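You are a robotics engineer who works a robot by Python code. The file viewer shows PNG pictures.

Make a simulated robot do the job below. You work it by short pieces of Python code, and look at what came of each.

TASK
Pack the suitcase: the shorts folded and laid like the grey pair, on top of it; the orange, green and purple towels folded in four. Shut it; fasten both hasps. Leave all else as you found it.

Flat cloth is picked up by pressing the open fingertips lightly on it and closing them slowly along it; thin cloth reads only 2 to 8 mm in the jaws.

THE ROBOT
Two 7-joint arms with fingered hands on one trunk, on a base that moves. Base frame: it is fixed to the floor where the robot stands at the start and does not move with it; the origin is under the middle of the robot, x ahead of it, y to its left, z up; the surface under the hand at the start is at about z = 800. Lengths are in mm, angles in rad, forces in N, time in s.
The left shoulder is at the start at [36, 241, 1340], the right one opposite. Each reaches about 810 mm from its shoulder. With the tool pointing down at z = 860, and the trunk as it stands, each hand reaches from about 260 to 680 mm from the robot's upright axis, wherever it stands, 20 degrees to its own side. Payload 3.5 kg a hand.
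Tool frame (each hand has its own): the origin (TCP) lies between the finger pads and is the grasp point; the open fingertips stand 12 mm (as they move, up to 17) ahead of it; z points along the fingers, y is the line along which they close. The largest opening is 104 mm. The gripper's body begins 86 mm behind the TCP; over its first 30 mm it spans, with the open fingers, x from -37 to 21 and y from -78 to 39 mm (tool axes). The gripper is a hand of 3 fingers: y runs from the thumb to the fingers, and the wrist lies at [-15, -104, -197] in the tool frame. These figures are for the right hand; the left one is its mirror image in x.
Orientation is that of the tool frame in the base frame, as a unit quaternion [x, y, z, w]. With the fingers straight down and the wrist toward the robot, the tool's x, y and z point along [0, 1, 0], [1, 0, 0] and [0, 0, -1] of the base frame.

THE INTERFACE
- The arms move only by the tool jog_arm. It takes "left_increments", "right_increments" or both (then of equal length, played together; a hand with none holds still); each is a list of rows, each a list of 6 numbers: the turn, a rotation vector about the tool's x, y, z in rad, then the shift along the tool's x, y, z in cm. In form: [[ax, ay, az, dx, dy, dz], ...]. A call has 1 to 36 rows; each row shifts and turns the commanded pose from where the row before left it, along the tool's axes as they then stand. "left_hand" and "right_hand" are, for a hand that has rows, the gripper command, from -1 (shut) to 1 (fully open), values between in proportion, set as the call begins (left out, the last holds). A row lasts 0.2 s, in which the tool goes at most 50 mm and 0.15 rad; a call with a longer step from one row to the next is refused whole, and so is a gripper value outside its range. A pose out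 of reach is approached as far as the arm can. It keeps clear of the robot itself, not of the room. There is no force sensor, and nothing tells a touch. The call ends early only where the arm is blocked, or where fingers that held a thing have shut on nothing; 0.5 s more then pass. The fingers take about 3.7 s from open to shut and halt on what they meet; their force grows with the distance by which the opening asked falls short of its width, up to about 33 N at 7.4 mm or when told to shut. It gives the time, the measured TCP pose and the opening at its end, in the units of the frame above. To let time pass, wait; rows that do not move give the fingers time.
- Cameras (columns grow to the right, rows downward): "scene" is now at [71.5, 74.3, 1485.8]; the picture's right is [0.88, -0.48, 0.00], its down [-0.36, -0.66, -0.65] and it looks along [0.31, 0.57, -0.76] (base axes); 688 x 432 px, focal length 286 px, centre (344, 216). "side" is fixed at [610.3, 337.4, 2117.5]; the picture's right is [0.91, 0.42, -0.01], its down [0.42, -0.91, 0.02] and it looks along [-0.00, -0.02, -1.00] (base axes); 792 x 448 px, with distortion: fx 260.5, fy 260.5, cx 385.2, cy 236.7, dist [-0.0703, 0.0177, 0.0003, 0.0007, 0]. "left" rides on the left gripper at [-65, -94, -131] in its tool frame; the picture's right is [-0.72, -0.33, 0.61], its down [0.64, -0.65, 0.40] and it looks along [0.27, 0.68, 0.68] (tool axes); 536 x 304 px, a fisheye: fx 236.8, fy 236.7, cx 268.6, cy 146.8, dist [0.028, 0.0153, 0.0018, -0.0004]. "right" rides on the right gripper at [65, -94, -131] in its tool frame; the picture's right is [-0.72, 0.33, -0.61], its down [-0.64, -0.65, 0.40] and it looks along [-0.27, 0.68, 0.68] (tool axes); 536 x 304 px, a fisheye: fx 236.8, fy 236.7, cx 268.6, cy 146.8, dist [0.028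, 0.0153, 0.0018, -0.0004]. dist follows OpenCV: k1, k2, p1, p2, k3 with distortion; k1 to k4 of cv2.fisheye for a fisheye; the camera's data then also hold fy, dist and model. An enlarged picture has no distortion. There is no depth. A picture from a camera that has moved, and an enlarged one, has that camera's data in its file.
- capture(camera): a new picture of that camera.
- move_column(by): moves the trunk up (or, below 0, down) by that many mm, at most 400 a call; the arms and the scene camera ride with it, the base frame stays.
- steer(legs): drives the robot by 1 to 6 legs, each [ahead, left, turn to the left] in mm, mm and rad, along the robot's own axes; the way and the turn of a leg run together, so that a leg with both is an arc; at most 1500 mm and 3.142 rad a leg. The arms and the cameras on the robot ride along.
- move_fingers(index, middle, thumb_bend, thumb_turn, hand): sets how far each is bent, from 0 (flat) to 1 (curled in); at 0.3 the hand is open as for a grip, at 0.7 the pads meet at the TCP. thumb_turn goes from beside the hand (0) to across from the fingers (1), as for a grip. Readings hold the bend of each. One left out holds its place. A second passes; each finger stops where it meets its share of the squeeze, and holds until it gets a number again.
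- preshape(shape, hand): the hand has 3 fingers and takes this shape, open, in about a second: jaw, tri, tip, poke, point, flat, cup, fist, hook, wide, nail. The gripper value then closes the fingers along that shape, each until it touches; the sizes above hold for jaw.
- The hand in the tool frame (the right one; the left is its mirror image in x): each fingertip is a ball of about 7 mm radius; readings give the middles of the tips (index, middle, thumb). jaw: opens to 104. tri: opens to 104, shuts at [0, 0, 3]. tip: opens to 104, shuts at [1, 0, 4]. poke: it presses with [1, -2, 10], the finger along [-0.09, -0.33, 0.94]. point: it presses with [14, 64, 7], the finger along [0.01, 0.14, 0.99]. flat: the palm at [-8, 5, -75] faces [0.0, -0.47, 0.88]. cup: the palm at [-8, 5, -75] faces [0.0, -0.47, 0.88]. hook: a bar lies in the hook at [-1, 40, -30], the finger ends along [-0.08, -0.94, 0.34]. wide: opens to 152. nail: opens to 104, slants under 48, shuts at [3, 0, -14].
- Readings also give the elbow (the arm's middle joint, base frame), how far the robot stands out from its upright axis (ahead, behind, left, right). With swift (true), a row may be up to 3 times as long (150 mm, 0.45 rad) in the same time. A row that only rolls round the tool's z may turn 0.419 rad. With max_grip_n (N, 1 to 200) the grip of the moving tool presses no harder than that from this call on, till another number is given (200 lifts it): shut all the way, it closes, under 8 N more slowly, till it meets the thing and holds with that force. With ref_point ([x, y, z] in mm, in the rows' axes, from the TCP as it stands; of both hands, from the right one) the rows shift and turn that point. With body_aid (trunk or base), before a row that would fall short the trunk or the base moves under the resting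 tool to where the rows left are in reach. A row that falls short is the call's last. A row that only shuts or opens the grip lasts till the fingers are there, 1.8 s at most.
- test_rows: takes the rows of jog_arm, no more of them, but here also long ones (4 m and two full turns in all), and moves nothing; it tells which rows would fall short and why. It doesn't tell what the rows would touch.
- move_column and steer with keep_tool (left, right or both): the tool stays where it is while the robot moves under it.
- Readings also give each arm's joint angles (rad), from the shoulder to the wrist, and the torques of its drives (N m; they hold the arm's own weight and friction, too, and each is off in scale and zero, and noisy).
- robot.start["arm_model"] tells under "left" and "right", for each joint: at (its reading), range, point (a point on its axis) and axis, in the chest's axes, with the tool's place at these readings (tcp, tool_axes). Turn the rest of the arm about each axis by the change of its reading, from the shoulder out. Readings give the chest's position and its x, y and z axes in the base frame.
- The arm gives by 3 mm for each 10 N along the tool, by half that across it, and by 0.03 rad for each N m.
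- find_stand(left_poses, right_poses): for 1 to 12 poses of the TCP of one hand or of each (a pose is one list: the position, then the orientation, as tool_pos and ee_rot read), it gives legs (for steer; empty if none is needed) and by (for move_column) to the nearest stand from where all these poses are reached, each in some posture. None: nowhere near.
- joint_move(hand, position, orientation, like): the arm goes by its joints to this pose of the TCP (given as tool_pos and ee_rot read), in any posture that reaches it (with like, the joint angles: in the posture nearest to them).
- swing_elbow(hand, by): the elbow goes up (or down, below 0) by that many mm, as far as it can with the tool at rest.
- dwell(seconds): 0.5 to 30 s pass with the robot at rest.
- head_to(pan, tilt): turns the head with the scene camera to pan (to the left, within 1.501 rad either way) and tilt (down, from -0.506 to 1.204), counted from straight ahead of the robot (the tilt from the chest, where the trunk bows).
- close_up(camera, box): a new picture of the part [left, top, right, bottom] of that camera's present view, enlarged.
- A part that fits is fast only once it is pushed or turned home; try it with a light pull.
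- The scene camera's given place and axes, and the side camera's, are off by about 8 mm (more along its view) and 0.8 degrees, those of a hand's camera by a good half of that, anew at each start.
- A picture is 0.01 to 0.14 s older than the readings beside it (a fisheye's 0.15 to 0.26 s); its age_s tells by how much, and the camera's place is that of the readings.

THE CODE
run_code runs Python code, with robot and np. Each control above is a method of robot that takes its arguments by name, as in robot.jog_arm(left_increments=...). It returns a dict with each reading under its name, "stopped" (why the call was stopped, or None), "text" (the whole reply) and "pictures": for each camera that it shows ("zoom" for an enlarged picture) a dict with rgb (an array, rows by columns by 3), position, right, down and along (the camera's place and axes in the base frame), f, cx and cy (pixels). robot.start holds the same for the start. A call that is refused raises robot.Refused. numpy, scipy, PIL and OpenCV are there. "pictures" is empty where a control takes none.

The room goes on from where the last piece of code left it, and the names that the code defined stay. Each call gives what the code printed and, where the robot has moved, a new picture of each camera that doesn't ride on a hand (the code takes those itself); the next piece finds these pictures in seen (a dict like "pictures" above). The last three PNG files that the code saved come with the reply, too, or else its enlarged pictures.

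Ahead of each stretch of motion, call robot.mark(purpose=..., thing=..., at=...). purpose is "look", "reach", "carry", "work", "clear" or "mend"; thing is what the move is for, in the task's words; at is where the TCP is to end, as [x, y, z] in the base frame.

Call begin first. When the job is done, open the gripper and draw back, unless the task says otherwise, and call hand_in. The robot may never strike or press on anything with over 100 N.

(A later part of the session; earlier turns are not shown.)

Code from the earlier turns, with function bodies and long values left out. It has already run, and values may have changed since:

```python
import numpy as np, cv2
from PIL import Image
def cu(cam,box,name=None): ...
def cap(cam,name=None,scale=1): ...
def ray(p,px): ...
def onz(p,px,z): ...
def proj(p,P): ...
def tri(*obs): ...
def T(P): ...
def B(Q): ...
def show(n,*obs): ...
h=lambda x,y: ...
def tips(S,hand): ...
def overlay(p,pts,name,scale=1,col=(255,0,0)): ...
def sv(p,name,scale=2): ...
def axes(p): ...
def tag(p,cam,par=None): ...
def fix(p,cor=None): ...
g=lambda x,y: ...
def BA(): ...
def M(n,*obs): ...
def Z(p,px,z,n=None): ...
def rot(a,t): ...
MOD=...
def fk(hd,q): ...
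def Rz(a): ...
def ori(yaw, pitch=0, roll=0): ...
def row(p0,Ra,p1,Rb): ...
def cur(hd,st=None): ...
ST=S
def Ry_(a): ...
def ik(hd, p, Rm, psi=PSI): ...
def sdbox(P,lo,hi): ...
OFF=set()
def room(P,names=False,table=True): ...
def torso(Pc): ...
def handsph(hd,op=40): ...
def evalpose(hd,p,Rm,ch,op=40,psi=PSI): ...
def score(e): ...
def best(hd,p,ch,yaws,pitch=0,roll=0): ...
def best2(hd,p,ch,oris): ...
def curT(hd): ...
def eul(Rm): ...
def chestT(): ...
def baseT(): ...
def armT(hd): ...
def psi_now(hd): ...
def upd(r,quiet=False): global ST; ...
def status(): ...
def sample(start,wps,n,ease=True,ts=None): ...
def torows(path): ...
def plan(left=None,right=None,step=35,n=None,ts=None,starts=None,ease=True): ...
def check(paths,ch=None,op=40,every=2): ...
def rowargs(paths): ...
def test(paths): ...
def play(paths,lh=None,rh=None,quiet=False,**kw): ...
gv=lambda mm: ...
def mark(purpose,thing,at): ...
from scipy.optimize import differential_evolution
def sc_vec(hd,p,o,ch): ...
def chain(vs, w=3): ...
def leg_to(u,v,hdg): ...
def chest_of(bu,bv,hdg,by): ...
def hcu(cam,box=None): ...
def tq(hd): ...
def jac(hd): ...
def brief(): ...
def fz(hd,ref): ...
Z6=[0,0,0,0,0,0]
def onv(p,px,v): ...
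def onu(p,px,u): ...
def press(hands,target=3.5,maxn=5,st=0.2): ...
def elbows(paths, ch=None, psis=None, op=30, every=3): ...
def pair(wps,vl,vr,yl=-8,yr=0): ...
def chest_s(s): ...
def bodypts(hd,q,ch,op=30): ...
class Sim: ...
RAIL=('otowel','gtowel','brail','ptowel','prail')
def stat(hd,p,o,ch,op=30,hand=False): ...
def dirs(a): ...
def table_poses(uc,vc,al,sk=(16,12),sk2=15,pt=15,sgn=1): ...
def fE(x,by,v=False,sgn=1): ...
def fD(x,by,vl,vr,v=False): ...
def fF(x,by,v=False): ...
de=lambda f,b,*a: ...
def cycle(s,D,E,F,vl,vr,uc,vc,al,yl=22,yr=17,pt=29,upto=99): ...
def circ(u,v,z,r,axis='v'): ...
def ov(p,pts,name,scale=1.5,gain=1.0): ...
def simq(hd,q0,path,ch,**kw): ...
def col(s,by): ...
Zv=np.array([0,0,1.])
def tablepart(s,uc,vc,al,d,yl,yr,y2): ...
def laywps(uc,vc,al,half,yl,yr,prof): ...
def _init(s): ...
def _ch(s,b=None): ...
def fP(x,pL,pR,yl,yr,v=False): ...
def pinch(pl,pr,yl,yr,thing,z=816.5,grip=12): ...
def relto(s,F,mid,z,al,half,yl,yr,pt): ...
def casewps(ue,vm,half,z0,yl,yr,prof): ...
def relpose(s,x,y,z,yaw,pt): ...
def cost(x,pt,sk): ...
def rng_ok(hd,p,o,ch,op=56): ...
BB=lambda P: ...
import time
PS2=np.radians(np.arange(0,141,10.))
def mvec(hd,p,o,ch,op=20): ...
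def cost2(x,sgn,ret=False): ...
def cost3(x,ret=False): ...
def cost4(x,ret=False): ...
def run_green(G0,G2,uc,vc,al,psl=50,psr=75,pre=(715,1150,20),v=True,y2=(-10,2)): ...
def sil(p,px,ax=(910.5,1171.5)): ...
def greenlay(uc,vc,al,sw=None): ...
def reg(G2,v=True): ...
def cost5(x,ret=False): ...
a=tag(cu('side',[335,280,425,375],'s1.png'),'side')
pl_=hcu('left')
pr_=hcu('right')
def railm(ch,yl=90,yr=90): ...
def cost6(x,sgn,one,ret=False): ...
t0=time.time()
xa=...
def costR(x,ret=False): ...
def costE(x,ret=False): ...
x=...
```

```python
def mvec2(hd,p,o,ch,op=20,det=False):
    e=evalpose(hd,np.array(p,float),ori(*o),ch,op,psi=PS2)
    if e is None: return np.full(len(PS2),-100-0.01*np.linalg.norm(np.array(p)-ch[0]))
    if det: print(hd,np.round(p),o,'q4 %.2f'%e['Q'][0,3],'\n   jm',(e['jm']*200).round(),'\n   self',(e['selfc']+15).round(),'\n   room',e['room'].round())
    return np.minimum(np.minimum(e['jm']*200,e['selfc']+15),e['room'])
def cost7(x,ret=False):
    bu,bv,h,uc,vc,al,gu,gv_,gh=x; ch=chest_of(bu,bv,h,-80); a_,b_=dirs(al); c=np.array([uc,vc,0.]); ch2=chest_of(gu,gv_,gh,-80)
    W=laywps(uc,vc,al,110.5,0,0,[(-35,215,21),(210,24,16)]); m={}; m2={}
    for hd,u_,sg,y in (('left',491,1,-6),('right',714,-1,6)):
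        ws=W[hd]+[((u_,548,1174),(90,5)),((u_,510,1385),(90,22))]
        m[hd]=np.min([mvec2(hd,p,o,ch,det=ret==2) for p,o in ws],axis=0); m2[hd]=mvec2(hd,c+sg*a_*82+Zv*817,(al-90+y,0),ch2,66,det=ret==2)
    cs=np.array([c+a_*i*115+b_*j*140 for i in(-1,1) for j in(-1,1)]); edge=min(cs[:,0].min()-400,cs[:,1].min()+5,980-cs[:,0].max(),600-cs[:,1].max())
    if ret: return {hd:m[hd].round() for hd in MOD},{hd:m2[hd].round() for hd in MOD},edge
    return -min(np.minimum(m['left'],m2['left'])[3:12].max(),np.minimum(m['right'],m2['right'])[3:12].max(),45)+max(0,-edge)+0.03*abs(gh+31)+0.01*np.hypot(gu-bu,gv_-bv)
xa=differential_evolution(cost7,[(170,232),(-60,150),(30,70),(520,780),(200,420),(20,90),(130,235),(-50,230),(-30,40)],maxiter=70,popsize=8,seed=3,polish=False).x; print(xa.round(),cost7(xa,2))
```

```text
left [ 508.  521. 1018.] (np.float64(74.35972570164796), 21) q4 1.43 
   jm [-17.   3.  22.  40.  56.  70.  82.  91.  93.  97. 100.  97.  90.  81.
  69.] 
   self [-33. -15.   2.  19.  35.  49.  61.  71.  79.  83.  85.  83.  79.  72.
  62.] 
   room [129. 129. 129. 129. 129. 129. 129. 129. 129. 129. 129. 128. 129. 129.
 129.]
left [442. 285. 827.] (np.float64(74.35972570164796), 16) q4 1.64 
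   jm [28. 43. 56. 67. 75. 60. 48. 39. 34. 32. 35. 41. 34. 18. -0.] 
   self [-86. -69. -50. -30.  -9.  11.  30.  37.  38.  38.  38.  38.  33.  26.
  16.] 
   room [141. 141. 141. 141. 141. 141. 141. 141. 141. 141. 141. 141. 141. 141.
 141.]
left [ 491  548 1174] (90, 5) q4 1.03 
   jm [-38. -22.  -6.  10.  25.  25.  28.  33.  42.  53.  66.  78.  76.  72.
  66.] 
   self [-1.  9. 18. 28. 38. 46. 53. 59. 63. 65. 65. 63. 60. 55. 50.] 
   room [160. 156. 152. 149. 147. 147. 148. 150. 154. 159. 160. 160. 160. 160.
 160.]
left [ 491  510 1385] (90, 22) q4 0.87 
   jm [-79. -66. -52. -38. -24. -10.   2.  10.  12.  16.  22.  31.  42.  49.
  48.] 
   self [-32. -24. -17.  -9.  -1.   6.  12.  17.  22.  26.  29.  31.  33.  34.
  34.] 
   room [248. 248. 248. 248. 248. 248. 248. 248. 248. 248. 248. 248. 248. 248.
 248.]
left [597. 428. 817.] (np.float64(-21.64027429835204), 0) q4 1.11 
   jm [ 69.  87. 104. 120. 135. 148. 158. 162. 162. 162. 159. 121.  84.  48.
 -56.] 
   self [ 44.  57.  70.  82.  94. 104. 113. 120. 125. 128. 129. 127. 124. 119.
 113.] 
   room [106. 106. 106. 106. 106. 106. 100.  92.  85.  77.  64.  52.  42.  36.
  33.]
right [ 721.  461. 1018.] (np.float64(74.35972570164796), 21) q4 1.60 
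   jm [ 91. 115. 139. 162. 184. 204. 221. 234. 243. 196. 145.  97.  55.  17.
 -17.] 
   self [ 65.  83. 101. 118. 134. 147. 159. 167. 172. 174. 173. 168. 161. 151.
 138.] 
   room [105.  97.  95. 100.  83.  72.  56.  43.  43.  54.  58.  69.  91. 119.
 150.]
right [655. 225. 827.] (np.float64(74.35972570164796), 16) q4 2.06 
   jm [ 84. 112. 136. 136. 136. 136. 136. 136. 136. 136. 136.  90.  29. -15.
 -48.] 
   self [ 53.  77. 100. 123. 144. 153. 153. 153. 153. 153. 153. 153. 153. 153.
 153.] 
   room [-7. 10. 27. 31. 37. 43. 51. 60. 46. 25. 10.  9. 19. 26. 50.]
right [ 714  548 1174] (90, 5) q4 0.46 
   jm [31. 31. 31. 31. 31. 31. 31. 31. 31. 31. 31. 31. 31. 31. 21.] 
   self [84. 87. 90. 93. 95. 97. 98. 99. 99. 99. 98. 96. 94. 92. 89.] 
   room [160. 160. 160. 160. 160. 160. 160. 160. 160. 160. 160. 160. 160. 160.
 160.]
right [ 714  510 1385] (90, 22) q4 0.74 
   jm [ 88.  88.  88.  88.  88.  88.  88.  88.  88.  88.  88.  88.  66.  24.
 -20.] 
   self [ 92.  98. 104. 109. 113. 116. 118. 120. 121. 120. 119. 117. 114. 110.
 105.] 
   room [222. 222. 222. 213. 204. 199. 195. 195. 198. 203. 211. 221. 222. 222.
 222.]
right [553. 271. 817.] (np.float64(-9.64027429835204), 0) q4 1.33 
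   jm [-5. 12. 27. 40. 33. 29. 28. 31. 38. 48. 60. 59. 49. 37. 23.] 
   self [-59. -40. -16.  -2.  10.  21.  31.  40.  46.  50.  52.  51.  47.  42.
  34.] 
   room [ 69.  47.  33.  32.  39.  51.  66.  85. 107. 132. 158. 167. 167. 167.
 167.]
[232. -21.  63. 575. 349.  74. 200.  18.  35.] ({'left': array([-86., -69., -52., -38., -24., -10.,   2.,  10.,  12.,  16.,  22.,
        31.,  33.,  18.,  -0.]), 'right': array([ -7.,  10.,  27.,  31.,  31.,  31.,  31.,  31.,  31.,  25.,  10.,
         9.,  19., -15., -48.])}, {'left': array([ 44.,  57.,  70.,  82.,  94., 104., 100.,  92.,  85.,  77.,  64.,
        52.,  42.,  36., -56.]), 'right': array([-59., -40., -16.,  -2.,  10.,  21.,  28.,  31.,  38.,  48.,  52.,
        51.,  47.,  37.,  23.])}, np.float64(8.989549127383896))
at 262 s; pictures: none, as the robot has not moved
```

```python
def run_purple(Rs,E,G2,uc,vc,al,pre=(400,1150,20),yl=90,yr=90,psl=None,psr=None,v=True):
    s=Sim(); s.v=v; OFF.discard('ptowel')
    wl=s.rel(Rs,(455,pre[0],pre[1]),(yl-20,pre[2])); wr=s.rel(Rs,(640,pre[0]-50,pre[1]),(yr-15,pre[2]))
    s.arms('up',left=[wl],right=[wr],op=56)
    if psl: s.swing('left',psl)
    s.base('drive',Rs,56)
    if psr: s.swing('right',psr)
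    s.arms('reach',left=[((485,480,1220),(yl-6,17)),((491,540,1216),(yl,9)),((491,548,1174),(yl,5))],right=[((700,470,1220),(yr-4,17)),((714,540,1216),(yr,9)),((714,548,1174),(yr,5))],op=56,ign=RAIL)
    s.arms('lift',left=[((491,543,1290),(yl,12)),((491,505,1378),(yl,21)),((491,455,1372),(yl-3,25))],right=[((714,543,1290),(yr,12)),((714,505,1378),(yr,21)),((714,455,1372),(yr-3,25))],op=10,ign=RAIL)
    OFF.add('ptowel')
    if E: s.base('back',E,10)
    s.arms('lay1',**laywps(uc,vc,al,110.5,0,0,[(0,430,24),(-12,240,22)]),op=10)
    s.arms('lay2',**laywps(uc,vc,al,110.5,0,0,[(-36,222,21),(-28,203,20),(22,190,20),(66,180,19),(117,146,19),(174,90,18),(216,24,17)]),op=10)
    a_,b_=dirs(al); c=np.array([uc,vc,0.])-a_*20; pl=c+a_*82; pr=c-a_*82
    cl=s.pose('left')[0]; cr=s.pose('right')[0]
    s.arms('let go',left=[(cl+Zv*70-a_*5,(al-18,8))],right=[(cr+Zv*70-a_*15,(al-14,8))],op=30)
    if G2: s.base('turn',G2,66)
    s.arms('down',left=[(pl+Zv*880+b_*10,(al-86,0)),(pl+Zv*817,(al-96,0))],right=[(pr+Zv*880-b_*20-a_*25,(al-72,0)),(pr+Zv*817,(al-84,0))],op=66)
    OFF.discard('ptowel')
    return s
print('X'); s=run_purple((230,10,57),None,(185,70,22),600,350,66)
print('Y'); s=run_purple((230,60,48),(149,86,20),None,645,300,50)
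```

```text
X
up:
   left  arm 150 lid2[3]@2 | hand 136 cF[8]@0 | self 68 | jm 0.14 j6 | end [ 595. -231. 1150.] [-18.  20.  -0.] psi 124
   right arm -1 doorh[3]@7 | hand 79 wallR[3]@0 | self 109 | jm 0.30 j4 | end [ 552. -417. 1150.] [-13.  20.   0.] psi 40 | arms apart 24
drive:
   left  arm 138 wallL[3]@14 | hand 89 ptowel[5]@14 | self 71 | jm 0.17 j6 | end [ 455.  400. 1150.] [70. 20. -0.] psi 124
   right arm -1 doorh[3]@0 | hand 37 lid2[5]@7 | self 120 | jm 0.30 j4 | end [ 640.  350. 1150.] [75. 20.  0.] psi 40 | arms apart 26
   !! right short 21.05188125509599
reach:
   left  arm 138 wallL[3]@0 | hand 38 wallL[5]@10 | self 66 | jm 0.17 j6 | end [ 491.  548. 1174.] [90.  5. -0.] psi 112
   right arm 76 lid1[3]@0 | hand 40 wallL[5]@9 | self 55 | jm -0.05 j4 | end [ 714.  547. 1195.] [90.  6.  0.] psi 32 | arms apart 25
lift:
   left  arm 139 wallL[3]@0 | hand 38 ppost1[5]@0 | self 42 | jm 0.16 j6 | end [ 491.  455. 1372.] [87. 25. -0.] psi 144
   right arm 162 lid3[3]@12 | hand 46 ppost2[5]@0 | self 55 | jm -0.05 j4 | end [ 714.  455. 1372.] [87. 25.  0.] psi 24 | arms apart 44
lay1:
   left  arm 122 prail[5]@13 | hand 9 prail[4]@10 | self 44 | jm 0.17 j6 | end [ 550.  508. 1043.] [66. 22. -0.] psi 132
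   right arm 71 lid1[3]@11 | hand 107 prail[4]@10 | self 104 | jm 0.45 j6 | end [ 751.  418. 1043.] [66. 22.  0.] psi 40 | arms apart 38
lay2:
   left  arm 101 prail[5]@2 | hand 35 prail[3]@1 | self 22 | jm 0.18 j2 | end [457. 300. 827.] [66. 17. -0.] psi 128
   right arm 36 cL[5]@14 | hand 97 cL[0]@14 | self 110 | jm 0.34 j4 | end [659. 210. 827.] [66. 17.  0.] psi 48 | arms apart 42
let go:
   left  arm 137 table[6]@0 | hand 159 cL[9]@0 | self 22 | jm 0.18 j2 | end [455. 295. 897.] [48.  8. -0.] psi 132
   right arm 36 cL[5]@0 | hand 97 cL[0]@0 | self 117 | jm 0.16 j4 | end [652. 196. 897.] [52.  8.  0.] psi 40 | arms apart 42
turn:
   left  arm 89 prail[3]@10 | hand 133 cL[9]@14 | self 40 | jm 0.33 j3 | end [533. 175. 897.] [13.  8. -0.] psi 132
   right arm 29 cF[3]@9 | hand -9 cL[8]@14 | self 117 | jm 0.16 j4 | end [638. -20. 897.] [17.  8.  0.] psi 40 | arms apart 58
down:
   left  arm -20 prail[4]@12 | hand 113 prail[0]@10 | self 40 | jm 0.14 j3 | end [625. 407. 817.] [-30.  -0.   0.] psi 116
   right arm 14 cF[3]@8 | hand -9 cL[8]@0 | self -8 | jm 0.13 j6 | end [558. 257. 817.] [-18.  -0.   0.] psi 52 | arms apart 7
Y
up:
   left  arm 148 lid2[3]@2 | hand 136 cF[8]@0 | self 30 | jm 0.13 j6 | end [ 574. -176. 1150.] [-9. 20. -0.] psi 140
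   right arm 15 doorh[3]@7 | hand 79 wallR[3]@0 | self 108 | jm 0.28 j4 | end [ 560. -366. 1150.] [-4. 20.  0.] psi 40 | arms apart 24
drive:
   left  arm 112 wallL[3]@14 | hand 89 ptowel[5]@14 | self 30 | jm 0.17 j6 | end [ 455.  400. 1150.] [70. 20. -0.] psi 140
   right arm 16 doorh[3]@0 | hand 61 lid2[5]@7 | self 108 | jm 0.28 j4 | end [ 640.  350. 1150.] [75. 20.  0.] psi 40 | arms apart 26
reach:
   left  arm 73 wallL[3]@10 | hand 38 wallL[5]@10 | self 30 | jm 0.17 j6 | end [ 491.  548. 1174.] [90.  5. -0.] psi 124
   right arm 88 lid1[3]@0 | hand 38 wallL[5]@10 | self 46 | jm 0.11 j4 | end [ 714.  548. 1174.] [90.  5.  0.] psi 36 | arms apart 25
lift:
   left  arm 73 wallL[3]@0 | hand 38 ppost1[5]@0 | self 60 | jm 0.16 j6 | end [ 491.  455. 1372.] [87. 25. -0.] psi 164
   right arm 160 ptowel[6]@0 | hand 38 ppost2[5]@0 | self 36 | jm -0.08 j4 | end [ 714.  455. 1372.] [87. 25.  0.] psi 28 | arms apart 44
back:
   left  arm 194 wallL[3]@7 | hand 157 wallL[5]@0 | self 60 | jm 0.17 j6 | end [ 565.  312. 1372.] [59. 25. -0.] psi 164
   right arm 150 lid3[3]@5 | hand 158 wallL[5]@0 | self 90 | jm 0.48 j6 | end [ 762.  208. 1372.] [59. 25.  0.] psi 28 | arms apart 45
lay1:
   left  arm 78 wallL[3]@11 | hand 50 prail[4]@11 | self 60 | jm 0.17 j6 | end [ 640.  466. 1043.] [50. 22. -0.] psi 136
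   right arm 143 brail[6]@14 | hand 69 brail[4]@11 | self 58 | jm 0.42 j2 | end [ 809.  324. 1043.] [50. 22.  0.] psi 40 | arms apart 40
lay2:
   left  arm 73 prail[3]@10 | hand 61 prail[3]@1 | self 46 | jm 0.17 j3 | end [494. 291. 827.] [50. 17. -0.] psi 132
   right arm 31 cL[5]@14 | hand 52 cL[0]@14 | self 46 | jm 0.33 j2 | end [663. 149. 827.] [50. 17.  0.] psi 44 | arms apart 42
let go:
   left  arm 71 prail[3]@3 | hand 155 cL[9]@0 | self 46 | jm 0.17 j3 | end [491. 287. 897.] [32.  8. -0.] psi 136
   right arm 26 cF[3]@4 | hand 52 cL[0]@0 | self 90 | jm 0.57 j4 | end [653. 138. 897.] [36.  8.  0.] psi 36 | arms apart 42
down:
   left  arm 16 prail[3]@10 | hand 140 prail[0]@10 | self 64 | jm 0.15 j3 | end [685. 348. 817.] [-46.  -0.   0.] psi 92
   right arm 23 cF[3]@2 | hand 119 cL[0]@0 | self -11 | jm 0.12 j6 | end [579. 222. 817.] [-34.  -0.   0.] psi 40 | arms apart 5
at 262 s; pictures: none, as the robot has not moved
```

```python
OFF.add('ptowel'); OFF.discard('prail')
def costR(x,ret=False,yl=90,yr=90):
    ch=chest_of(*x); m={}
    for hd,u_,y in (('left',491,yl),('right',714,yr)):
        m[hd]=np.min([mvec2(hd,p,o,ch,det=ret==2) for p,o in (((u_,548,1174),(y,6)),((u_,540,1216),(y,9)),((u_,490,1370),(y,24)))],axis=0)
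    if ret: return {k:v.round() for k,v in m.items()}
    return -min(m['left'][3:9].max(),m['right'][3:8].max(),55)+0.05*x[2]+0.02*x[3]
for yl in (90,80):
    x=differential_evolution(lambda x:costR(x,yl=yl),[(150,235),(-80,260),(25,85),(-80,200)],maxiter=40,popsize=8,seed=1,polish=False).x; print(yl,x.round(),costR(x,True,yl=yl))
for x in ((235,100,50,60),(235,100,60,60),(235,150,45,60),(235,60,60,0),(235,60,55,-80),(235,120,45,-80)): print(x,costR(x,True))
```

```text
90 [235. -31.  68.  35.] {'left': array([-82., -64., -48., -32., -16.,  -2.,  10.,  21.,  30.,  32.,  33.,
        32.,  29.,  25.,  19.]), 'right': array([ 30.,  30.,  30.,  30.,  30.,  30.,  30.,  30.,  30.,  30.,  30.,
        30.,  30.,  -4., -51.])}
80 [235. -32.  69.  28.] {'left': array([-77., -58., -39., -21.,  -4.,  11.,  25.,  38.,  47.,  50.,  51.,
        50.,  47.,  42.,  35.]), 'right': array([ 48.,  48.,  48.,  48.,  48.,  48.,  48.,  48.,  48.,  48.,  48.,
        48.,  27., -10., -52.])}
(235, 100, 50, 60) {'left': array([-77., -53., -31., -37., -59., -77., -90., -97., -96., -88., -73.,
       -54., -31.,  -7.,  19.]), 'right': array([ 55.,  65.,  74.,  82.,  90.,  97., 103., 107., 110., 111., 111.,
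       110.,  70.,  33., -30.])}
(235, 100, 60, 60) {'left': array([-98., -77., -57., -38., -36., -51., -62., -67., -67., -60., -48.,
       -32., -13.,   9.,  32.]), 'right': array([ 62.,  80., 100., 113., 125., 125., 125., 137., 152., 154., 101.,
        51.,   9., -26., -57.])}
(235, 150, 45, 60) {'left': array([ -86.,  -63.,  -41.,  -55.,  -79., -102., -121., -132., -134.,
       -125., -108.,  -86.,  -62.,  -35.,   -7.]), 'right': array([ 47.,  58.,  69.,  80.,  90.,  99., 107., 113., 117., 119., 118.,
       111.,  70.,  15.,  -4.])}
(235, 60, 60, 0) {'left': array([-107.,  -86.,  -64.,  -44.,  -29.,  -43.,  -54.,  -59.,  -59.,
        -54.,  -43.,  -28.,  -11.,   10.,   31.]), 'right': array([ 61.,  76.,  94., 110., 119., 127., 123., 129., 141., 141., 117.,
        71.,  30.,  -6., -46.])}
(235, 60, 55, -80) {'left': array([-123., -101.,  -80.,  -59.,  -54.,  -61.,  -68.,  -78.,  -82.,
        -80.,  -73.,  -61.,  -45.,  -25.,   -4.]), 'right': array([ 54.,  67.,  82.,  97., 105., 111., 116., 119., 121., 121., 119.,
       103.,  64.,  27., -32.])}
(235, 120, 45, -80) {'left': array([-138., -114.,  -90.,  -85., -103., -117., -122., -121., -134.,
       -139., -134., -121., -102.,  -80.,  -55.]), 'right': array([ 33.,  49.,  66.,  80.,  88.,  96., 102., 107., 109., 110., 109.,
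       106.,  84.,  32., -27.])}
at 262 s; pictures: none, as the robot has not moved
```

```python
def run_purple(Rs,G2,uc,vc,al,yl=86,yr=90,psl=None,psr=None,v=True):
    s=Sim(); s.v=v; OFF.discard('ptowel')
    s.arms('up',left=[relpose(s,500,25,1040,0,18)],right=[relpose(s,535,-195,1040,12,20)],op=56)
    if psl: s.swing('left',psl)
    s.base('drive',Rs,56)
    if psr: s.swing('right',psr)
    s.arms('reach',left=[((470,478,1200),(yl-8,19)),((488,535,1217),(yl,11)),((491,548,1174),(yl,6))],right=[((690,470,1200),(yr-4,19)),((712,535,1217),(yr,11)),((714,548,1174),(yr,6))],op=56,ign=RAIL)
    a_,b_=dirs(al)
    W=laywps(uc,vc,al,110.5,0,0,[(50,520,27),(35,400,25),(-5,240,22)])
    s.arms('lift',left=[((491,541,1250),(yl,12)),((488,490,1310),(yl-4,22))]+W['left'],right=[((714,541,1250),(yr,12)),((711,485,1310),(yr-4,22))]+W['right'],op=10,ign=RAIL)
    OFF.add('ptowel')
    s.arms('lay2',**laywps(uc,vc,al,110.5,0,0,[(-26,222,21),(-18,203,20),(22,190,20),(66,180,19),(117,146,19),(174,90,18),(216,24,17)]),op=10)
    c=np.array([uc,vc,0.])-a_*20; pl=c+a_*82; pr=c-a_*82
    cl=s.pose('left')[0]; cr=s.pose('right')[0]
    s.arms('let go',left=[(cl+Zv*110+a_*25,(al-22,8))],right=[(cr+Zv*150+a_*5+b_*30,(al-14,10))],op=30)
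    if G2: s.base('turn',G2,66)
    s.arms('down',left=[(pl+Zv*880+b_*10,(al-90,0)),(pl+Zv*817,(al-96,0))],right=[(pr+Zv*890-b_*20-a_*25,(al-76,0)),(pr+Zv*817,(al-84,0))],op=66)
    OFF.discard('ptowel')
    return s
s=run_purple((230,-28,66),(150,90,15),590,350,74)
```

```text
up:
   left  arm 154 lid2[3]@2 | hand 120 lid1[5]@3 | self 68 | jm 0.22 j6 | end [ 639. -256. 1040.] [-31.  18.   0.] psi 88
   right arm 24 doorh[3]@3 | hand 79 wallR[3]@0 | self 109 | jm 0.40 j4 | end [ 556. -462. 1040.] [-19.  20.   0.] psi 40 | arms apart 26
drive:
   left  arm 92 prail[3]@8 | hand 56 lid1[5]@4 | self 101 | jm 0.31 j6 | end [ 411.  439. 1040.] [66. 18.  0.] psi 88
   right arm 20 doorh[3]@1 | hand -1 lid2[5]@7 | self 120 | jm 0.40 j4 | end [ 626.  381. 1040.] [78. 20.  0.] psi 40 | arms apart 74
reach:
   left  arm 159 ptowel[6]@12 | hand 38 wallL[5]@12 | self 38 | jm 0.16 j6 | end [ 491.  548. 1174.] [86.  6. -0.] psi 88
   right arm 65 cL[3]@0 | hand 38 wallL[5]@12 | self 84 | jm 0.17 j4 | end [ 714.  548. 1174.] [90.  6.  0.] psi 28 | arms apart 53
lift:
   left  arm 151 ptowel[6]@29 | hand 38 ppost1[5]@0 | self 32 | jm 0.16 j6 | end [ 516.  493. 1043.] [74. 22. -0.] psi 104
   right arm 63 lid1[3]@25 | hand 38 ppost2[5]@0 | self 84 | jm 0.17 j4 | end [ 728.  432. 1043.] [74. 22.  0.] psi 36 | arms apart 42
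lay2:
   left  arm 136 prail[6]@2 | hand 44 prail[3]@1 | self 14 | jm 0.21 j6 | end [455. 280. 827.] [74. 17. -0.] psi 100
   right arm 37 cL[5]@14 | hand 93 prail[3]@1 | self 119 | jm 0.39 j4 | end [668. 220. 827.] [74. 17.  0.] psi 44 | arms apart 42
let go:
   left  arm 137 table[6]@0 | hand 142 cL[9]@0 | self 14 | jm 0.23 j2 | end [462. 304. 937.] [52.  8. -0.] psi 104
   right arm 37 cL[5]@0 | hand 103 cL[0]@0 | self 125 | jm 0.04 j4 | end [640. 233. 977.] [60. 10.  0.] psi 32 | arms apart 39
turn:
   left  arm 69 prail[3]@12 | hand 143 cL[9]@14 | self 65 | jm 0.48 j2 | end [555. 119. 937.] [ 1.  8. -0.] psi 104
   right arm 27 cF[3]@9 | hand 57 cL[8]@12 | self 125 | jm 0.04 j4 | end [611. -65. 977.] [ 9. 10.  0.] psi 32 | arms apart 42
down:
   left  arm -17 prail[4]@16 | hand 110 prail[0]@11 | self 65 | jm 0.33 j3 | end [607. 410. 817.] [-22.  -0.  -0.] psi 119
   right arm 39 cF[3]@11 | hand 57 cL[8]@2 | self 6 | jm 0.04 j4 | end [562. 252. 817.] [-10.  -0.   0.] psi 56 | arms apart 7
at 262 s; pictures: none, as the robot has not moved
```

```python
def run_purple(Rs,G2,uc,vc,al,yl=86,yr=90,psl=None,psr=None,v=True):
    s=Sim(); s.v=v; OFF.discard('ptowel')
    s.arms('up',left=[relpose(s,500,65,1035,0,18)],right=[relpose(s,530,-140,1035,8,20)],op=30)
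    s.base('drive',Rs,30)
    s.v=False
    s.arms('reach',left=[((470,478,1200),(yl-8,19)),((488,535,1217),(yl,11)),((491,548,1174),(yl,6))],right=[((690,470,1200),(yr-4,19)),((712,535,1217),(yr,11)),((714,548,1174),(yr,6))],op=56,ign=RAIL)
    s.v=v
    a_,b_=dirs(al)
    W=laywps(uc,vc,al,110.5,0,0,[(50,520,27),(35,400,25),(-5,240,22)])
    s.arms('lift',left=[((491,541,1250),(yl,12)),((488,490,1310),(yl-4,22))]+W['left'],right=[((714,541,1250),(yr,12)),((711,485,1310),(yr-4,22))]+W['right'],op=10,ign=RAIL)
    OFF.add('ptowel')
    s.arms('lay2',**laywps(uc,vc,al,110.5,0,0,[(-26,222,21),(-18,203,20),(22,190,20),(66,180,19),(117,146,19),(174,90,18),(216,24,17)]),op=10)
    c=np.array([uc,vc,0.])-a_*20; pl=c+a_*82; pr=c-a_*82
    cl=s.pose('left')[0]; cr=s.pose('right')[0]
    s.arms('let go',left=[(cl+Zv*75+a_*45+b_*15,(al-30,6))],right=[(cr+Zv*80+a_*15+b_*25,(al-22,8))],op=30)
    if psl: s.swing('left',psl)
    if G2: s.base('turn',G2,66)
    s.arms('down',left=[(pl+Zv*880+b_*10,(al-90,0)),(pl+Zv*817,(al-96,0))],right=[(pr+Zv*890-b_*20-a_*25,(al-76,0)),(pr+Zv*817,(al-84,0))],op=66)
    OFF.discard('ptowel')
    return s
s=run_purple((230,-28,66),(180,15,33),600,355,74)
print(); s=run_purple((230,-28,66),(170,40,28),600,355,78,psl=60)
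```

```text
up:
   left  arm 158 lid2[3]@2 | hand 107 lid1[5]@4 | self 68 | jm 0.22 j6 | end [ 660. -221. 1035.] [-31.  18.   0.] psi 84
   right arm 33 doorh[3]@0 | hand 79 wallR[3]@0 | self 95 | jm 0.40 j4 | end [ 580. -412. 1035.] [-23.  20.   0.] psi 40 | arms apart 26
drive:
   left  arm 75 prail[3]@8 | hand 62 lid1[5]@3 | self 118 | jm 0.36 j6 | end [ 374.  455. 1035.] [66. 18.  0.] psi 84
   right arm 50 cF[3]@5 | hand 20 lid1[5]@6 | self 95 | jm 0.40 j4 | end [ 573.  399. 1035.] [74. 20.  0.] psi 40 | arms apart 49
lift:
   left  arm 146 ptowel[6]@29 | hand 38 ppost1[5]@0 | self 32 | jm 0.17 j6 | end [ 526.  498. 1043.] [74. 22. -0.] psi 100
   right arm 71 lid1[3]@24 | hand 38 ppost2[5]@0 | self 83 | jm 0.17 j4 | end [ 738.  437. 1043.] [74. 22.  0.] psi 32 | arms apart 42
lay2:
   left  arm 131 prail[6]@2 | hand 41 prail[3]@1 | self 12 | jm 0.22 j2 | end [465. 285. 827.] [74. 17. -0.] psi 100
   right arm 35 cL[5]@14 | hand 88 prail[3]@1 | self 116 | jm 0.42 j4 | end [678. 225. 827.] [74. 17.  0.] psi 40 | arms apart 42
let go:
   left  arm 137 table[6]@0 | hand 147 cL[9]@0 | self 12 | jm 0.22 j2 | end [463. 333. 902.] [44.  6.  0.] psi 108
   right arm 35 cL[5]@0 | hand 108 cL[0]@0 | self 84 | jm 0.25 j4 | end [658. 246. 907.] [52.  8.  0.] psi 20 | arms apart 42
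turn:
   left  arm 94 prail[3]@14 | hand 154 cL[9]@14 | self 76 | jm 0.55 j2 | end [572. 191. 902.] [11.  6.  0.] psi 108
   right arm -4 cF[3]@10 | hand 20 cL[8]@14 | self 84 | jm 0.25 j4 | end [688.  12. 907.] [19.  8.  0.] psi 20 | arms apart 59
down:
   left  arm 34 prail[5]@9 | hand 111 prail[0]@9 | self 76 | jm 0.24 j3 | end [617. 415. 817.] [-22.  -0.   0.] psi 104
   right arm 6 cF[3]@6 | hand 20 cL[8]@0 | self 0 | jm 0.15 j6 | end [572. 257. 817.] [-10.  -0.   0.] psi 44 | arms apart 7

up:
   left  arm 158 lid2[3]@2 | hand 107 lid1[5]@4 | self 68 | jm 0.22 j6 | end [ 660. -221. 1035.] [-31.  18.   0.] psi 84
   right arm 33 doorh[3]@0 | hand 79 wallR[3]@0 | self 95 | jm 0.40 j4 | end [ 580. -412. 1035.] [-23.  20.   0.] psi 40 | arms apart 26
drive:
   left  arm 75 prail[3]@8 | hand 62 lid1[5]@3 | self 118 | jm 0.36 j6 | end [ 374.  455. 1035.] [66. 18.  0.] psi 84
   right arm 50 cF[3]@5 | hand 20 lid1[5]@6 | self 95 | jm 0.40 j4 | end [ 573.  399. 1035.] [74. 20.  0.] psi 40 | arms apart 49
lift:
   left  arm 155 ptowel[6]@28 | hand 38 ppost1[5]@0 | self 30 | jm 0.16 j6 | end [ 516.  492. 1043.] [78. 22. -0.] psi 108
   right arm 77 lid1[3]@23 | hand 38 ppost2[5]@0 | self 83 | jm 0.17 j4 | end [ 732.  446. 1043.] [78. 22.  0.] psi 28 | arms apart 42
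lay2:
   left  arm 128 cL[6]@14 | hand 45 prail[3]@1 | self 1 | jm 0.16 j2 | end [470. 276. 827.] [78. 17. -0.] psi 96
   right arm 36 cL[5]@14 | hand 80 prail[3]@1 | self 112 | jm 0.47 j4 | end [686. 230. 827.] [78. 17.  0.] psi 40 | arms apart 42
let go:
   left  arm 128 cL[6]@0 | hand 140 cL[9]@0 | self 1 | jm 0.16 j2 | end [465. 323. 902.] [48.  6.  0.] psi 104
   right arm 34 cL[3]@5 | hand 113 cL[0]@0 | self 84 | jm 0.28 j4 | end [665. 250. 907.] [56.  8.  0.] psi 20 | arms apart 42
swing left dz -137.45062020721318
turn:
   left  arm 195 prail[3]@14 | hand 141 cL[9]@14 | self 47 | jm 0.52 j6 | end [572. 172. 902.] [10.  6.  0.] psi 59
   right arm -4 cF[3]@9 | hand 0 cL[8]@14 | self 84 | jm 0.28 j4 | end [684.  -9. 907.] [18.  8.  0.] psi 20 | arms apart 59
down:
   left  arm 57 prail[5]@10 | hand 113 prail[0]@10 | self 47 | jm 0.52 j6 | end [613. 416. 817.] [-18.  -0.   0.] psi 68
   right arm 15 cF[3]@8 | hand 1 cL[8]@0 | self 7 | jm 0.22 j6 | end [579. 255. 817.] [-6. -0.  0.] psi 44 | arms apart 7
at 262 s; pictures: none, as the robot has not moved
```

```python
Rs=(230,-28,66); OFF.discard('ptowel')
s=Sim()
P=s.arms('up',left=[relpose(s,500,65,1040,0,18)],right=[relpose(s,526,-140,1040,8,20)],op=30)
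mark('reach','purple towel',(491,548,1174))
play(P)
s=Sim(); s.base('drive',Rs,30)
if s.worst>20: upd(robot.steer(legs=[leg_to(*Rs)]))
p=tag(cap('scene'),'scene')
a=tag(cu('side',[310,60,430,135],'s1.png'),'side')
ov(p,BB([[467,548,1185],[738,548,1185],[467,535,958],[738,535,958],[426,548,1172],[780,548,1172]]),'sc.png',1.5)
```

```text
up:
   left  arm 157 lid2[3]@2 | hand 109 lid1[5]@4 | self 68 | jm 0.22 j6 | end [ 660. -221. 1040.] [-31.  18.   0.] psi 84
   right arm 33 doorh[3]@0 | hand 79 wallR[3]@0 | self 95 | jm 0.37 j4 | end [ 576. -410. 1040.] [-23.  20.   0.] psi 40 | arms apart 26
t 263.7 base [197.8 -19.1 -31. ] chest [ 222.4  -34.  1260.2] pitch 0.088
  left [ 659.7 -221.2 1040.1] [-30.9  17.8  -0.2] op 31.4 elb [ 649.4  125.4 1163.8] psi 84.0 q [1.3, 0.49, -1.41, 2.1, 0.32, -1.65, 1.45]
  right [ 577.  -410.5 1040.2] [-23.3  19.9   0.4] op 31.7 elb [ 202.  -421.3 1024. ] psi 36.0 q [0.61, 0.39, -0.53, 2.14, 0.16, -1.47, 0.56]
  err left [-0.  -0.   0.1]
  err right [ 0.7 -0.2  0.2]
drive:
   left  arm 74 prail[3]@8 | hand 64 lid1[5]@3 | self 119 | jm 0.35 j6 | end [ 374.  455. 1041.] [66. 18. -0.] psi 84
   right arm 50 cF[3]@5 | hand 26 lid1[5]@6 | self 94 | jm 0.38 j4 | end [ 572.  397. 1040.] [74. 20.  0.] psi 36 | arms apart 48
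t 268.4 base [224.4 -32.2  64.9] chest [ 240.6    1.9 1260.2] pitch 0.088
  left [ 380.3  456.6 1040.1] [65.5 17.8 -0.2] op 31.4 elb [  36.8  409.4 1163.6] psi 84.0 q [1.3, 0.49, -1.41, 2.1, 0.32, -1.66, 1.45]
  right [ 577.4  394.7 1040.1] [72.9 19.8  0.4] op 31.7 elb [ 628.4   22.5 1024.3] psi 36.0 q [0.61, 0.39, -0.53, 2.14, 0.17, -1.47, 0.56]
at 268 s; pictures: scene, side, s1.png, sc.png
```

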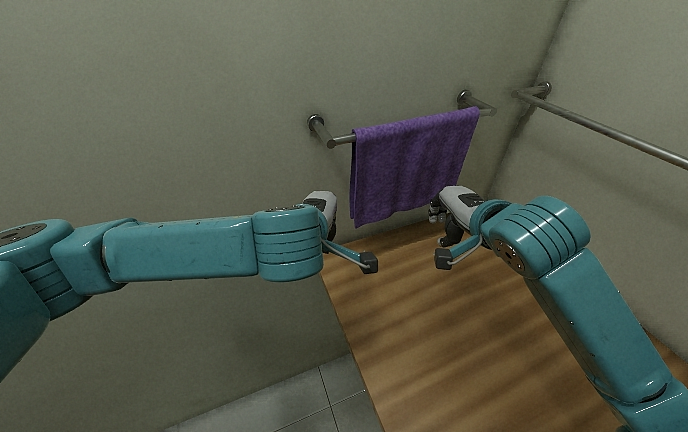

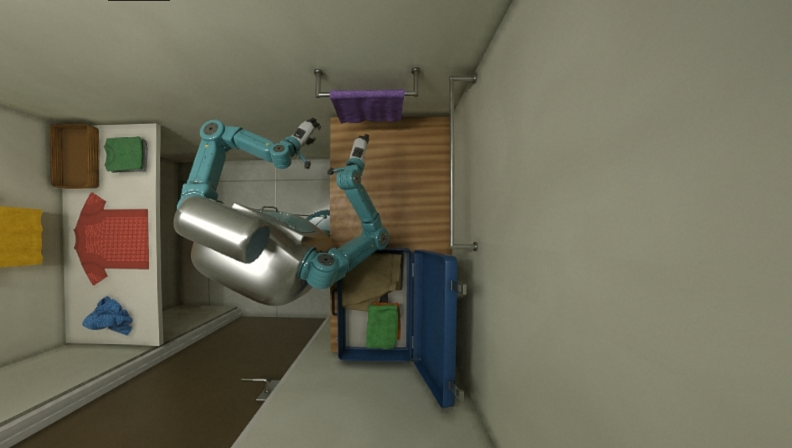

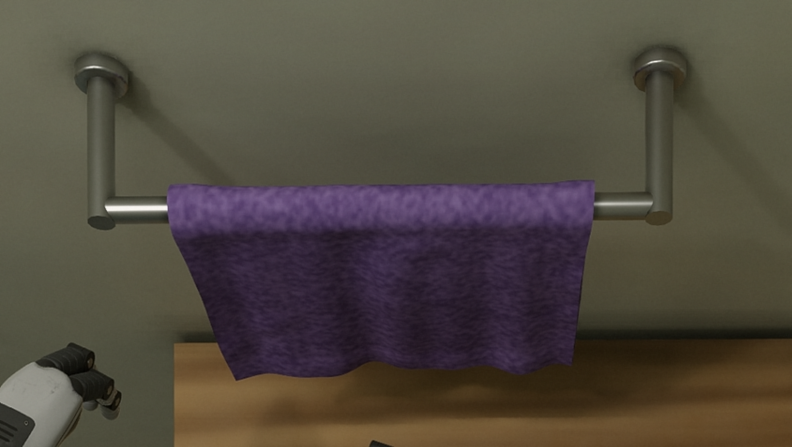

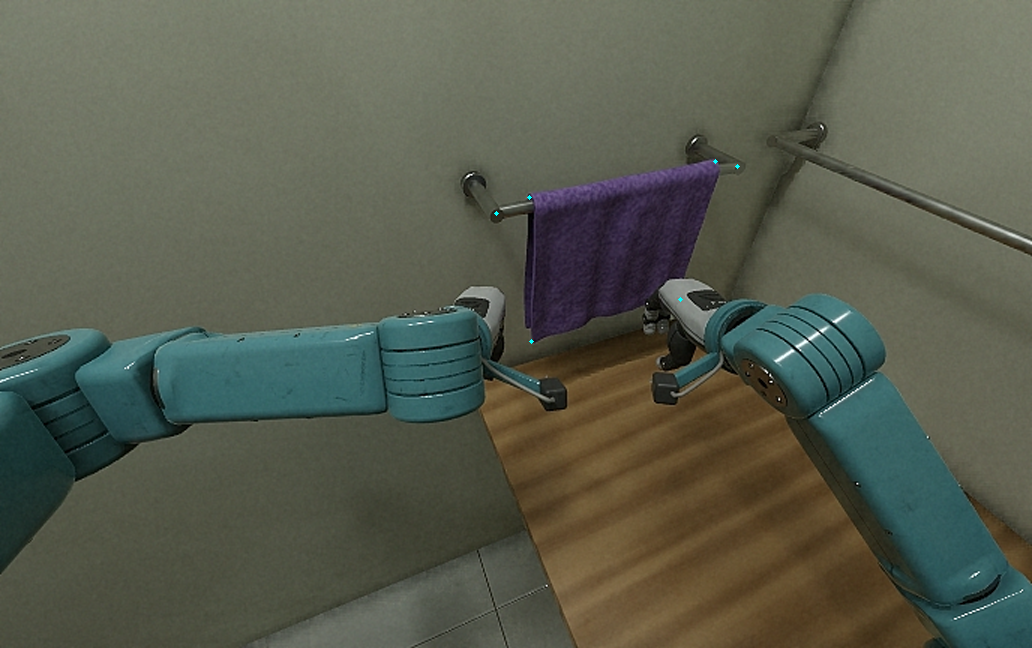

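```python
z=tag(cu('scene',[300,80,510,235],'z.png'),'scene',p)
for n,px in (('rail L',(135,210)),('rail R',(622,206)),('end L',(167,208)),('end R',(595,204))): print(n,Z(a,px,1172))
s=Sim()
P3=s.arms('reach',left=[((462,478,1195),(78,19)),((489,538,1217),(86,10))],right=[((685,470,1195),(85,19)),((712,538,1217),(89,10))],op=56,ign=RAIL)
s.arms('down',left=[((492,548,1174),(87,6))],right=[((713,548,1174),(90,6))],op=56,ign=RAIL)
Pt=plan(left=[((462,478,1195),(78,19)),((489,538,1217),(86,10)),((492,549,1173),(87,5))],right=[((685,470,1195),(85,19)),((712,538,1217),(89,10)),((714,549,1173),(90,5))]); print(test(Pt))
```

```text
rail L [ 445.1  551.  1172. ]
rail R [ 758.5  550.7 1172. ]
end L [ 465.9  552.1 1172. ]
end R [ 741.3  552.1 1172. ]
reach:
   left  arm 162 wallL[3]@4 | hand 32 ppost1[5]@5 | self 42 | jm 0.16 j6 | end [ 489.  538. 1217.] [86. 10. -0.] psi 96
   right arm 65 cL[3]@0 | hand 49 wallL[5]@11 | self 90 | jm 0.38 j4 | end [ 712.  538. 1217.] [89. 10.  0.] psi 24 | arms apart 48
down:
   left  arm 159 ptowel[6]@2 | hand 38 wallL[5]@2 | self 42 | jm 0.29 j6 | end [ 492.  548. 1174.] [87.  6. -0.] psi 92
   right arm 159 ptowel[6]@2 | hand 38 wallL[5]@2 | self 81 | jm 0.16 j4 | end [ 713.  548. 1174.] [90.  6.  0.] psi 24 | arms apart 49
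every row is in reach
at 268 s; pictures: scene, side, z.png
```

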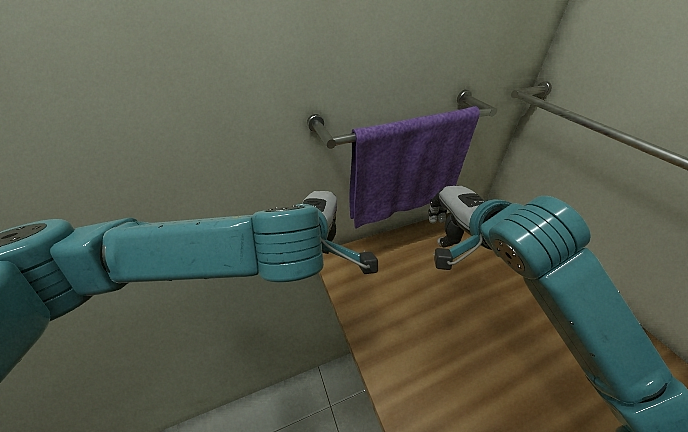

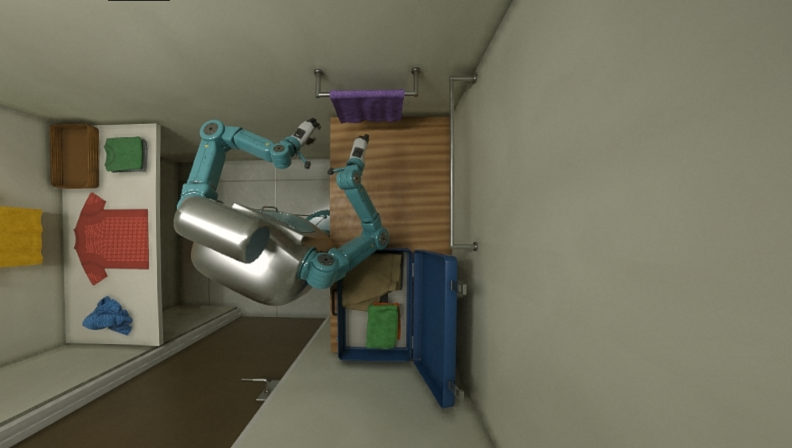

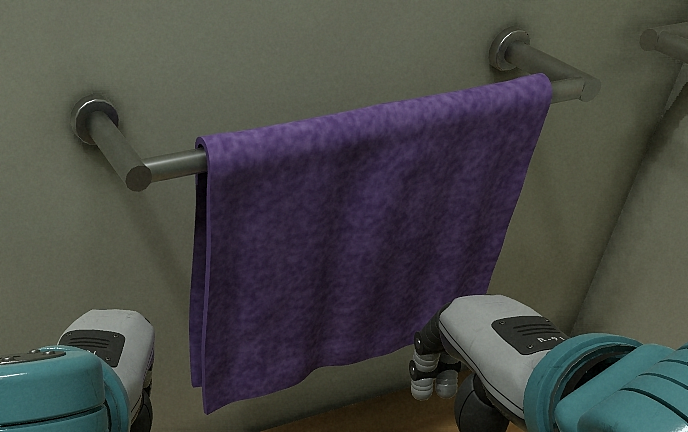

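```python
M('rail L',(a,(135,210)),(z,(175,164))); M('post L tip',(a,(101,222)),(z,(139,179))); M('post R tip',(a,(659,217)),(z,(591,88)))
play(P3,lh=gv(56),rh=gv(56))
pl_=hcu('left'); pr_=hcu('right')
line=[[u_,550,1172] for u_ in (426,445,466,741,760,780)]+[[466,550,1185],[741,550,1185]]
ov(pl_,BB(line),'l.png',2,1.4); ov(pr_,BB(line),'r.png',2,1.4)
```

```text
rail L [ 448.5  546.7 1175.8] [2.9, 2.9]
post L tip [ 424.1  542.8 1171.3] [1.4, 1.4]
post R tip [ 782.4  543.4 1171.5] [0.4, 0.4]
t 271.2 base [224.5 -32.2  64.9] chest [ 241.4    2.8 1257. ] pitch 0.091
  left [ 489.3  538.  1215.8] [86. 10.  0.] op 53.8 elb [ 195.9  368.4 1322.3] psi 100.0 q [1.87, -0.05, -1.4, 1.03, 0.85, -1.67, 1.33]
  right [ 712.6  538.7 1217.3] [88.9 10.1  0.1] op 54.2 elb [ 639.3  168.7 1262.5] psi 24.000000000000004 q [1.6, 0.21, -0.44, 0.71, 0.75, -1.35, -0.24]
  err left [ 0.3 -0.  -1.2]
  err right [0.6 0.7 0.3]
at 271 s; pictures: scene, side, l.png, r.png
```

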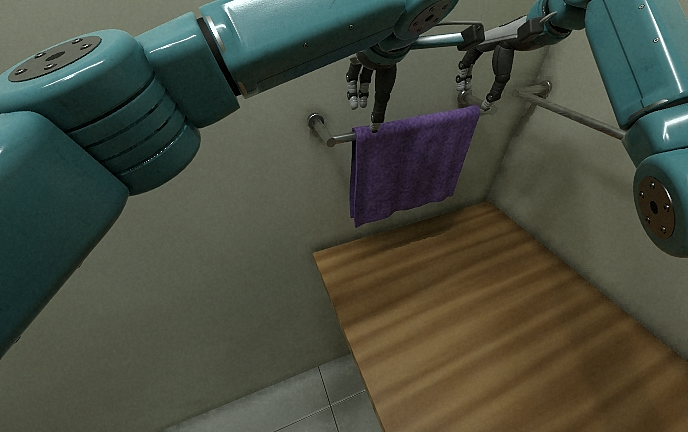

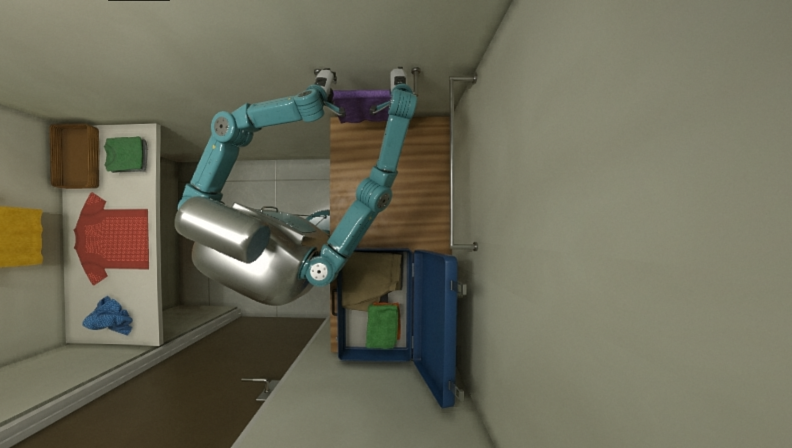

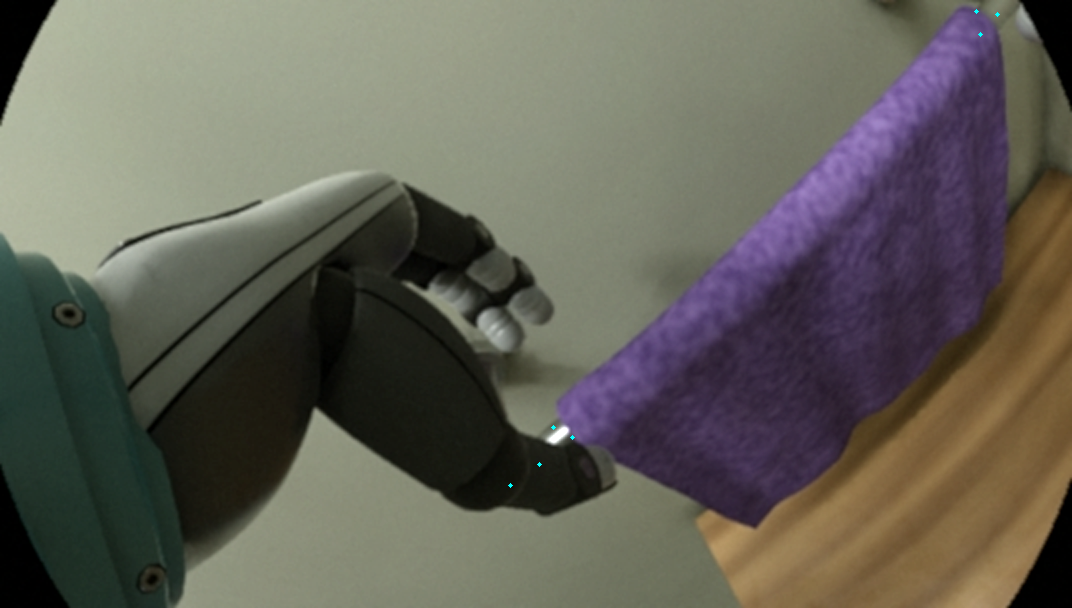

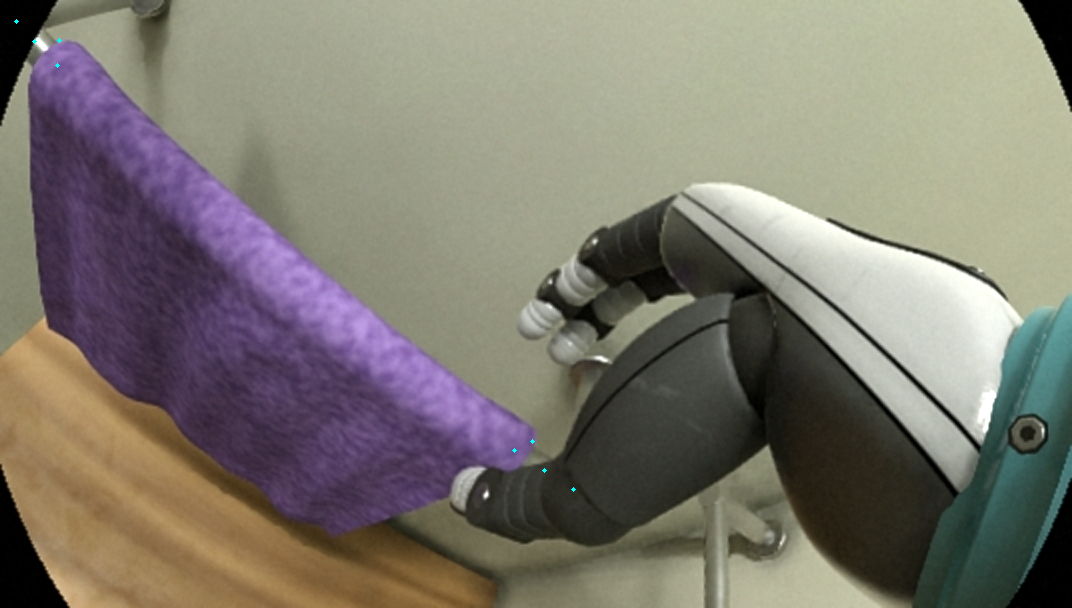

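```python
def silv(p,px,ax=(550,1172)):
    o,d=ray(fix(p),px); o=T(o); d=T(d); n=np.array([-d[2],d[1]]); n/=np.linalg.norm(n); t=((ax[0]-o[1])*d[1]+(ax[1]-o[2])*d[2])/(d[1]**2+d[2]**2)
    return round(float((o[[1,2]]-ax)@n),1),n.round(2),round(float(o[0]+t*d[0]))
for px in ((575,386),(660,317),(760,220),(860,122),(940,35)): print('L',silv(pl_,h(*px)))
for px in ((520,415),(440,363),(330,275),(220,182),(110,85)): print('R',silv(pr_,h(*px)))
for px in ((200,185),(400,184),(570,181)): print('side',silv(a,px))
for px in ((230,134),(380,104),(520,77)): print('scene',silv(z,px))
print(onv(pl_,h(559,403),556),onv(pr_,h(535,430),556))
```

```text
L (16.5, array([0.7, 0.7]), 483)
L (14.5, array([0.7, 0.7]), 530)
L (15.2, array([0.7, 0.7]), 589)
L (14.1, array([0.7, 0.7]), 654)
L (14.1, array([0.7, 0.7]), 722)
R (14.8, array([0.8, 0.7]), 733)
R (12.4, array([0.8, 0.7]), 690)
R (12.8, array([0.8, 0.7]), 631)
R (12.3, array([0.8, 0.7]), 570)
R (10.4, array([0.8, 0.7]), 498)
side (14.5, array([0.9, 0.5]), 489)
side (14.0, array([0.9, 0.5]), 617)
side (14.7, array([0.9, 0.5]), 725)
scene (11.7, array([0.5, 0.9]), 493)
scene (12.8, array([0.5, 0.9]), 606)
scene (13.4, array([0.5, 0.9]), 724)
[ 474.6  556.  1188. ] [ 740.9  556.  1185.2]
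at 271 s; pictures: none, as the robot has not moved
```

```python
Pd=plan(left=[((492,547,1200),(88,7)),((493,550.3,1174),(89,5))],right=[((715,547,1200),(90,7)),((716,550.3,1174),(90,5))],n=5)
t_=test(Pd); print(t_)
assert 'every row' in t_
play(Pd)
assert max(np.linalg.norm(curT(hd)[0]-Pd[hd][-1][0]) for hd in MOD)<3
mark('work','purple towel',(493,548,1200))
upd(robot.jog_arm(left_increments=[Z6]*6,right_increments=[Z6]*6,left_hand=-1,right_hand=-1,max_grip_n=8),True); brief()
rows=[[0,0,0,0,0,-0.18]]*14+[Z6]*2
upd(robot.jog_arm(left_increments=rows,right_increments=rows),True); brief()
pl_=hcu('left'); pr_=hcu('right'); sv(pl_,'l.png',1.5); sv(pr_,'r.png',1.5)
z=cu('scene',[300,70,510,235],'z.png')
```

```text
every row is in reach
t 272.8 base [224.5 -32.2  64.9] chest [ 240.7    1.7 1259.5] pitch 0.088
  left [ 493.2  549.8 1174.9] [89.1  4.9 -0.2] op 53.8 elb [ 208.4  360.2 1316.4] psi 104.0 q [1.85, -0.1, -1.51, 0.87, 0.97, -1.58, 1.35]
  right [ 715.4  548.5 1174.2] [90.2  5.1  0.1] op 54.2 elb [ 605.9  182.5 1308.5] psi 24.000000000000004 q [1.74, 0.09, -0.44, 0.22, 0.76, -1.18, -0.45]
  err left [ 0.2 -0.5  0.9]
  err right [-0.6 -1.8  0.2]
left [ 492.7  552.3 1175.7] [89.2  5.  -0.2] op 11.7 [[-6.6, 15.5, 5.3], [13.0, 15.4, 5.7], [0.2, -17.7, 4.4]] [10.75, -1.17, 3.72, 1.28, 0.31, -0.09, -0.02]
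right [ 714.6  550.4 1174. ] [90.2  5.2  0.1] op 14.6 [[6.6, 17.0, 5.1], [-10.9, 18.2, 4.3], [-0.6, -15.6, 4.5]] [17.07, 1.82, 1.4, 5.14, -0.1, -0.16, 0.0]
left [ 492.3  550.3 1188.6] [89.3  5.2 -0.3] op 8.2 [[-7.9, 10.6, 3.4], [10.9, 9.0, 4.3], [-0.9, -10.9, 2.3]] [10.45, -1.51, 3.47, 1.28, 0.42, 0.0, -0.03]
right [ 714.3  547.6 1186.7] [90.1  5.1 -0.4] op 11.8 [[6.5, 12.9, 3.7], [-11.1, 14.1, 2.9], [-0.1, -7.8, 1.1]] [15.36, 1.44, 1.34, 4.05, -0.22, -0.18, 0.04]
l.png (304, 536, 3) 236.8
r.png (304, 536, 3) 236.8
at 280 s; pictures: scene, side, l.png, r.png, z.png
```

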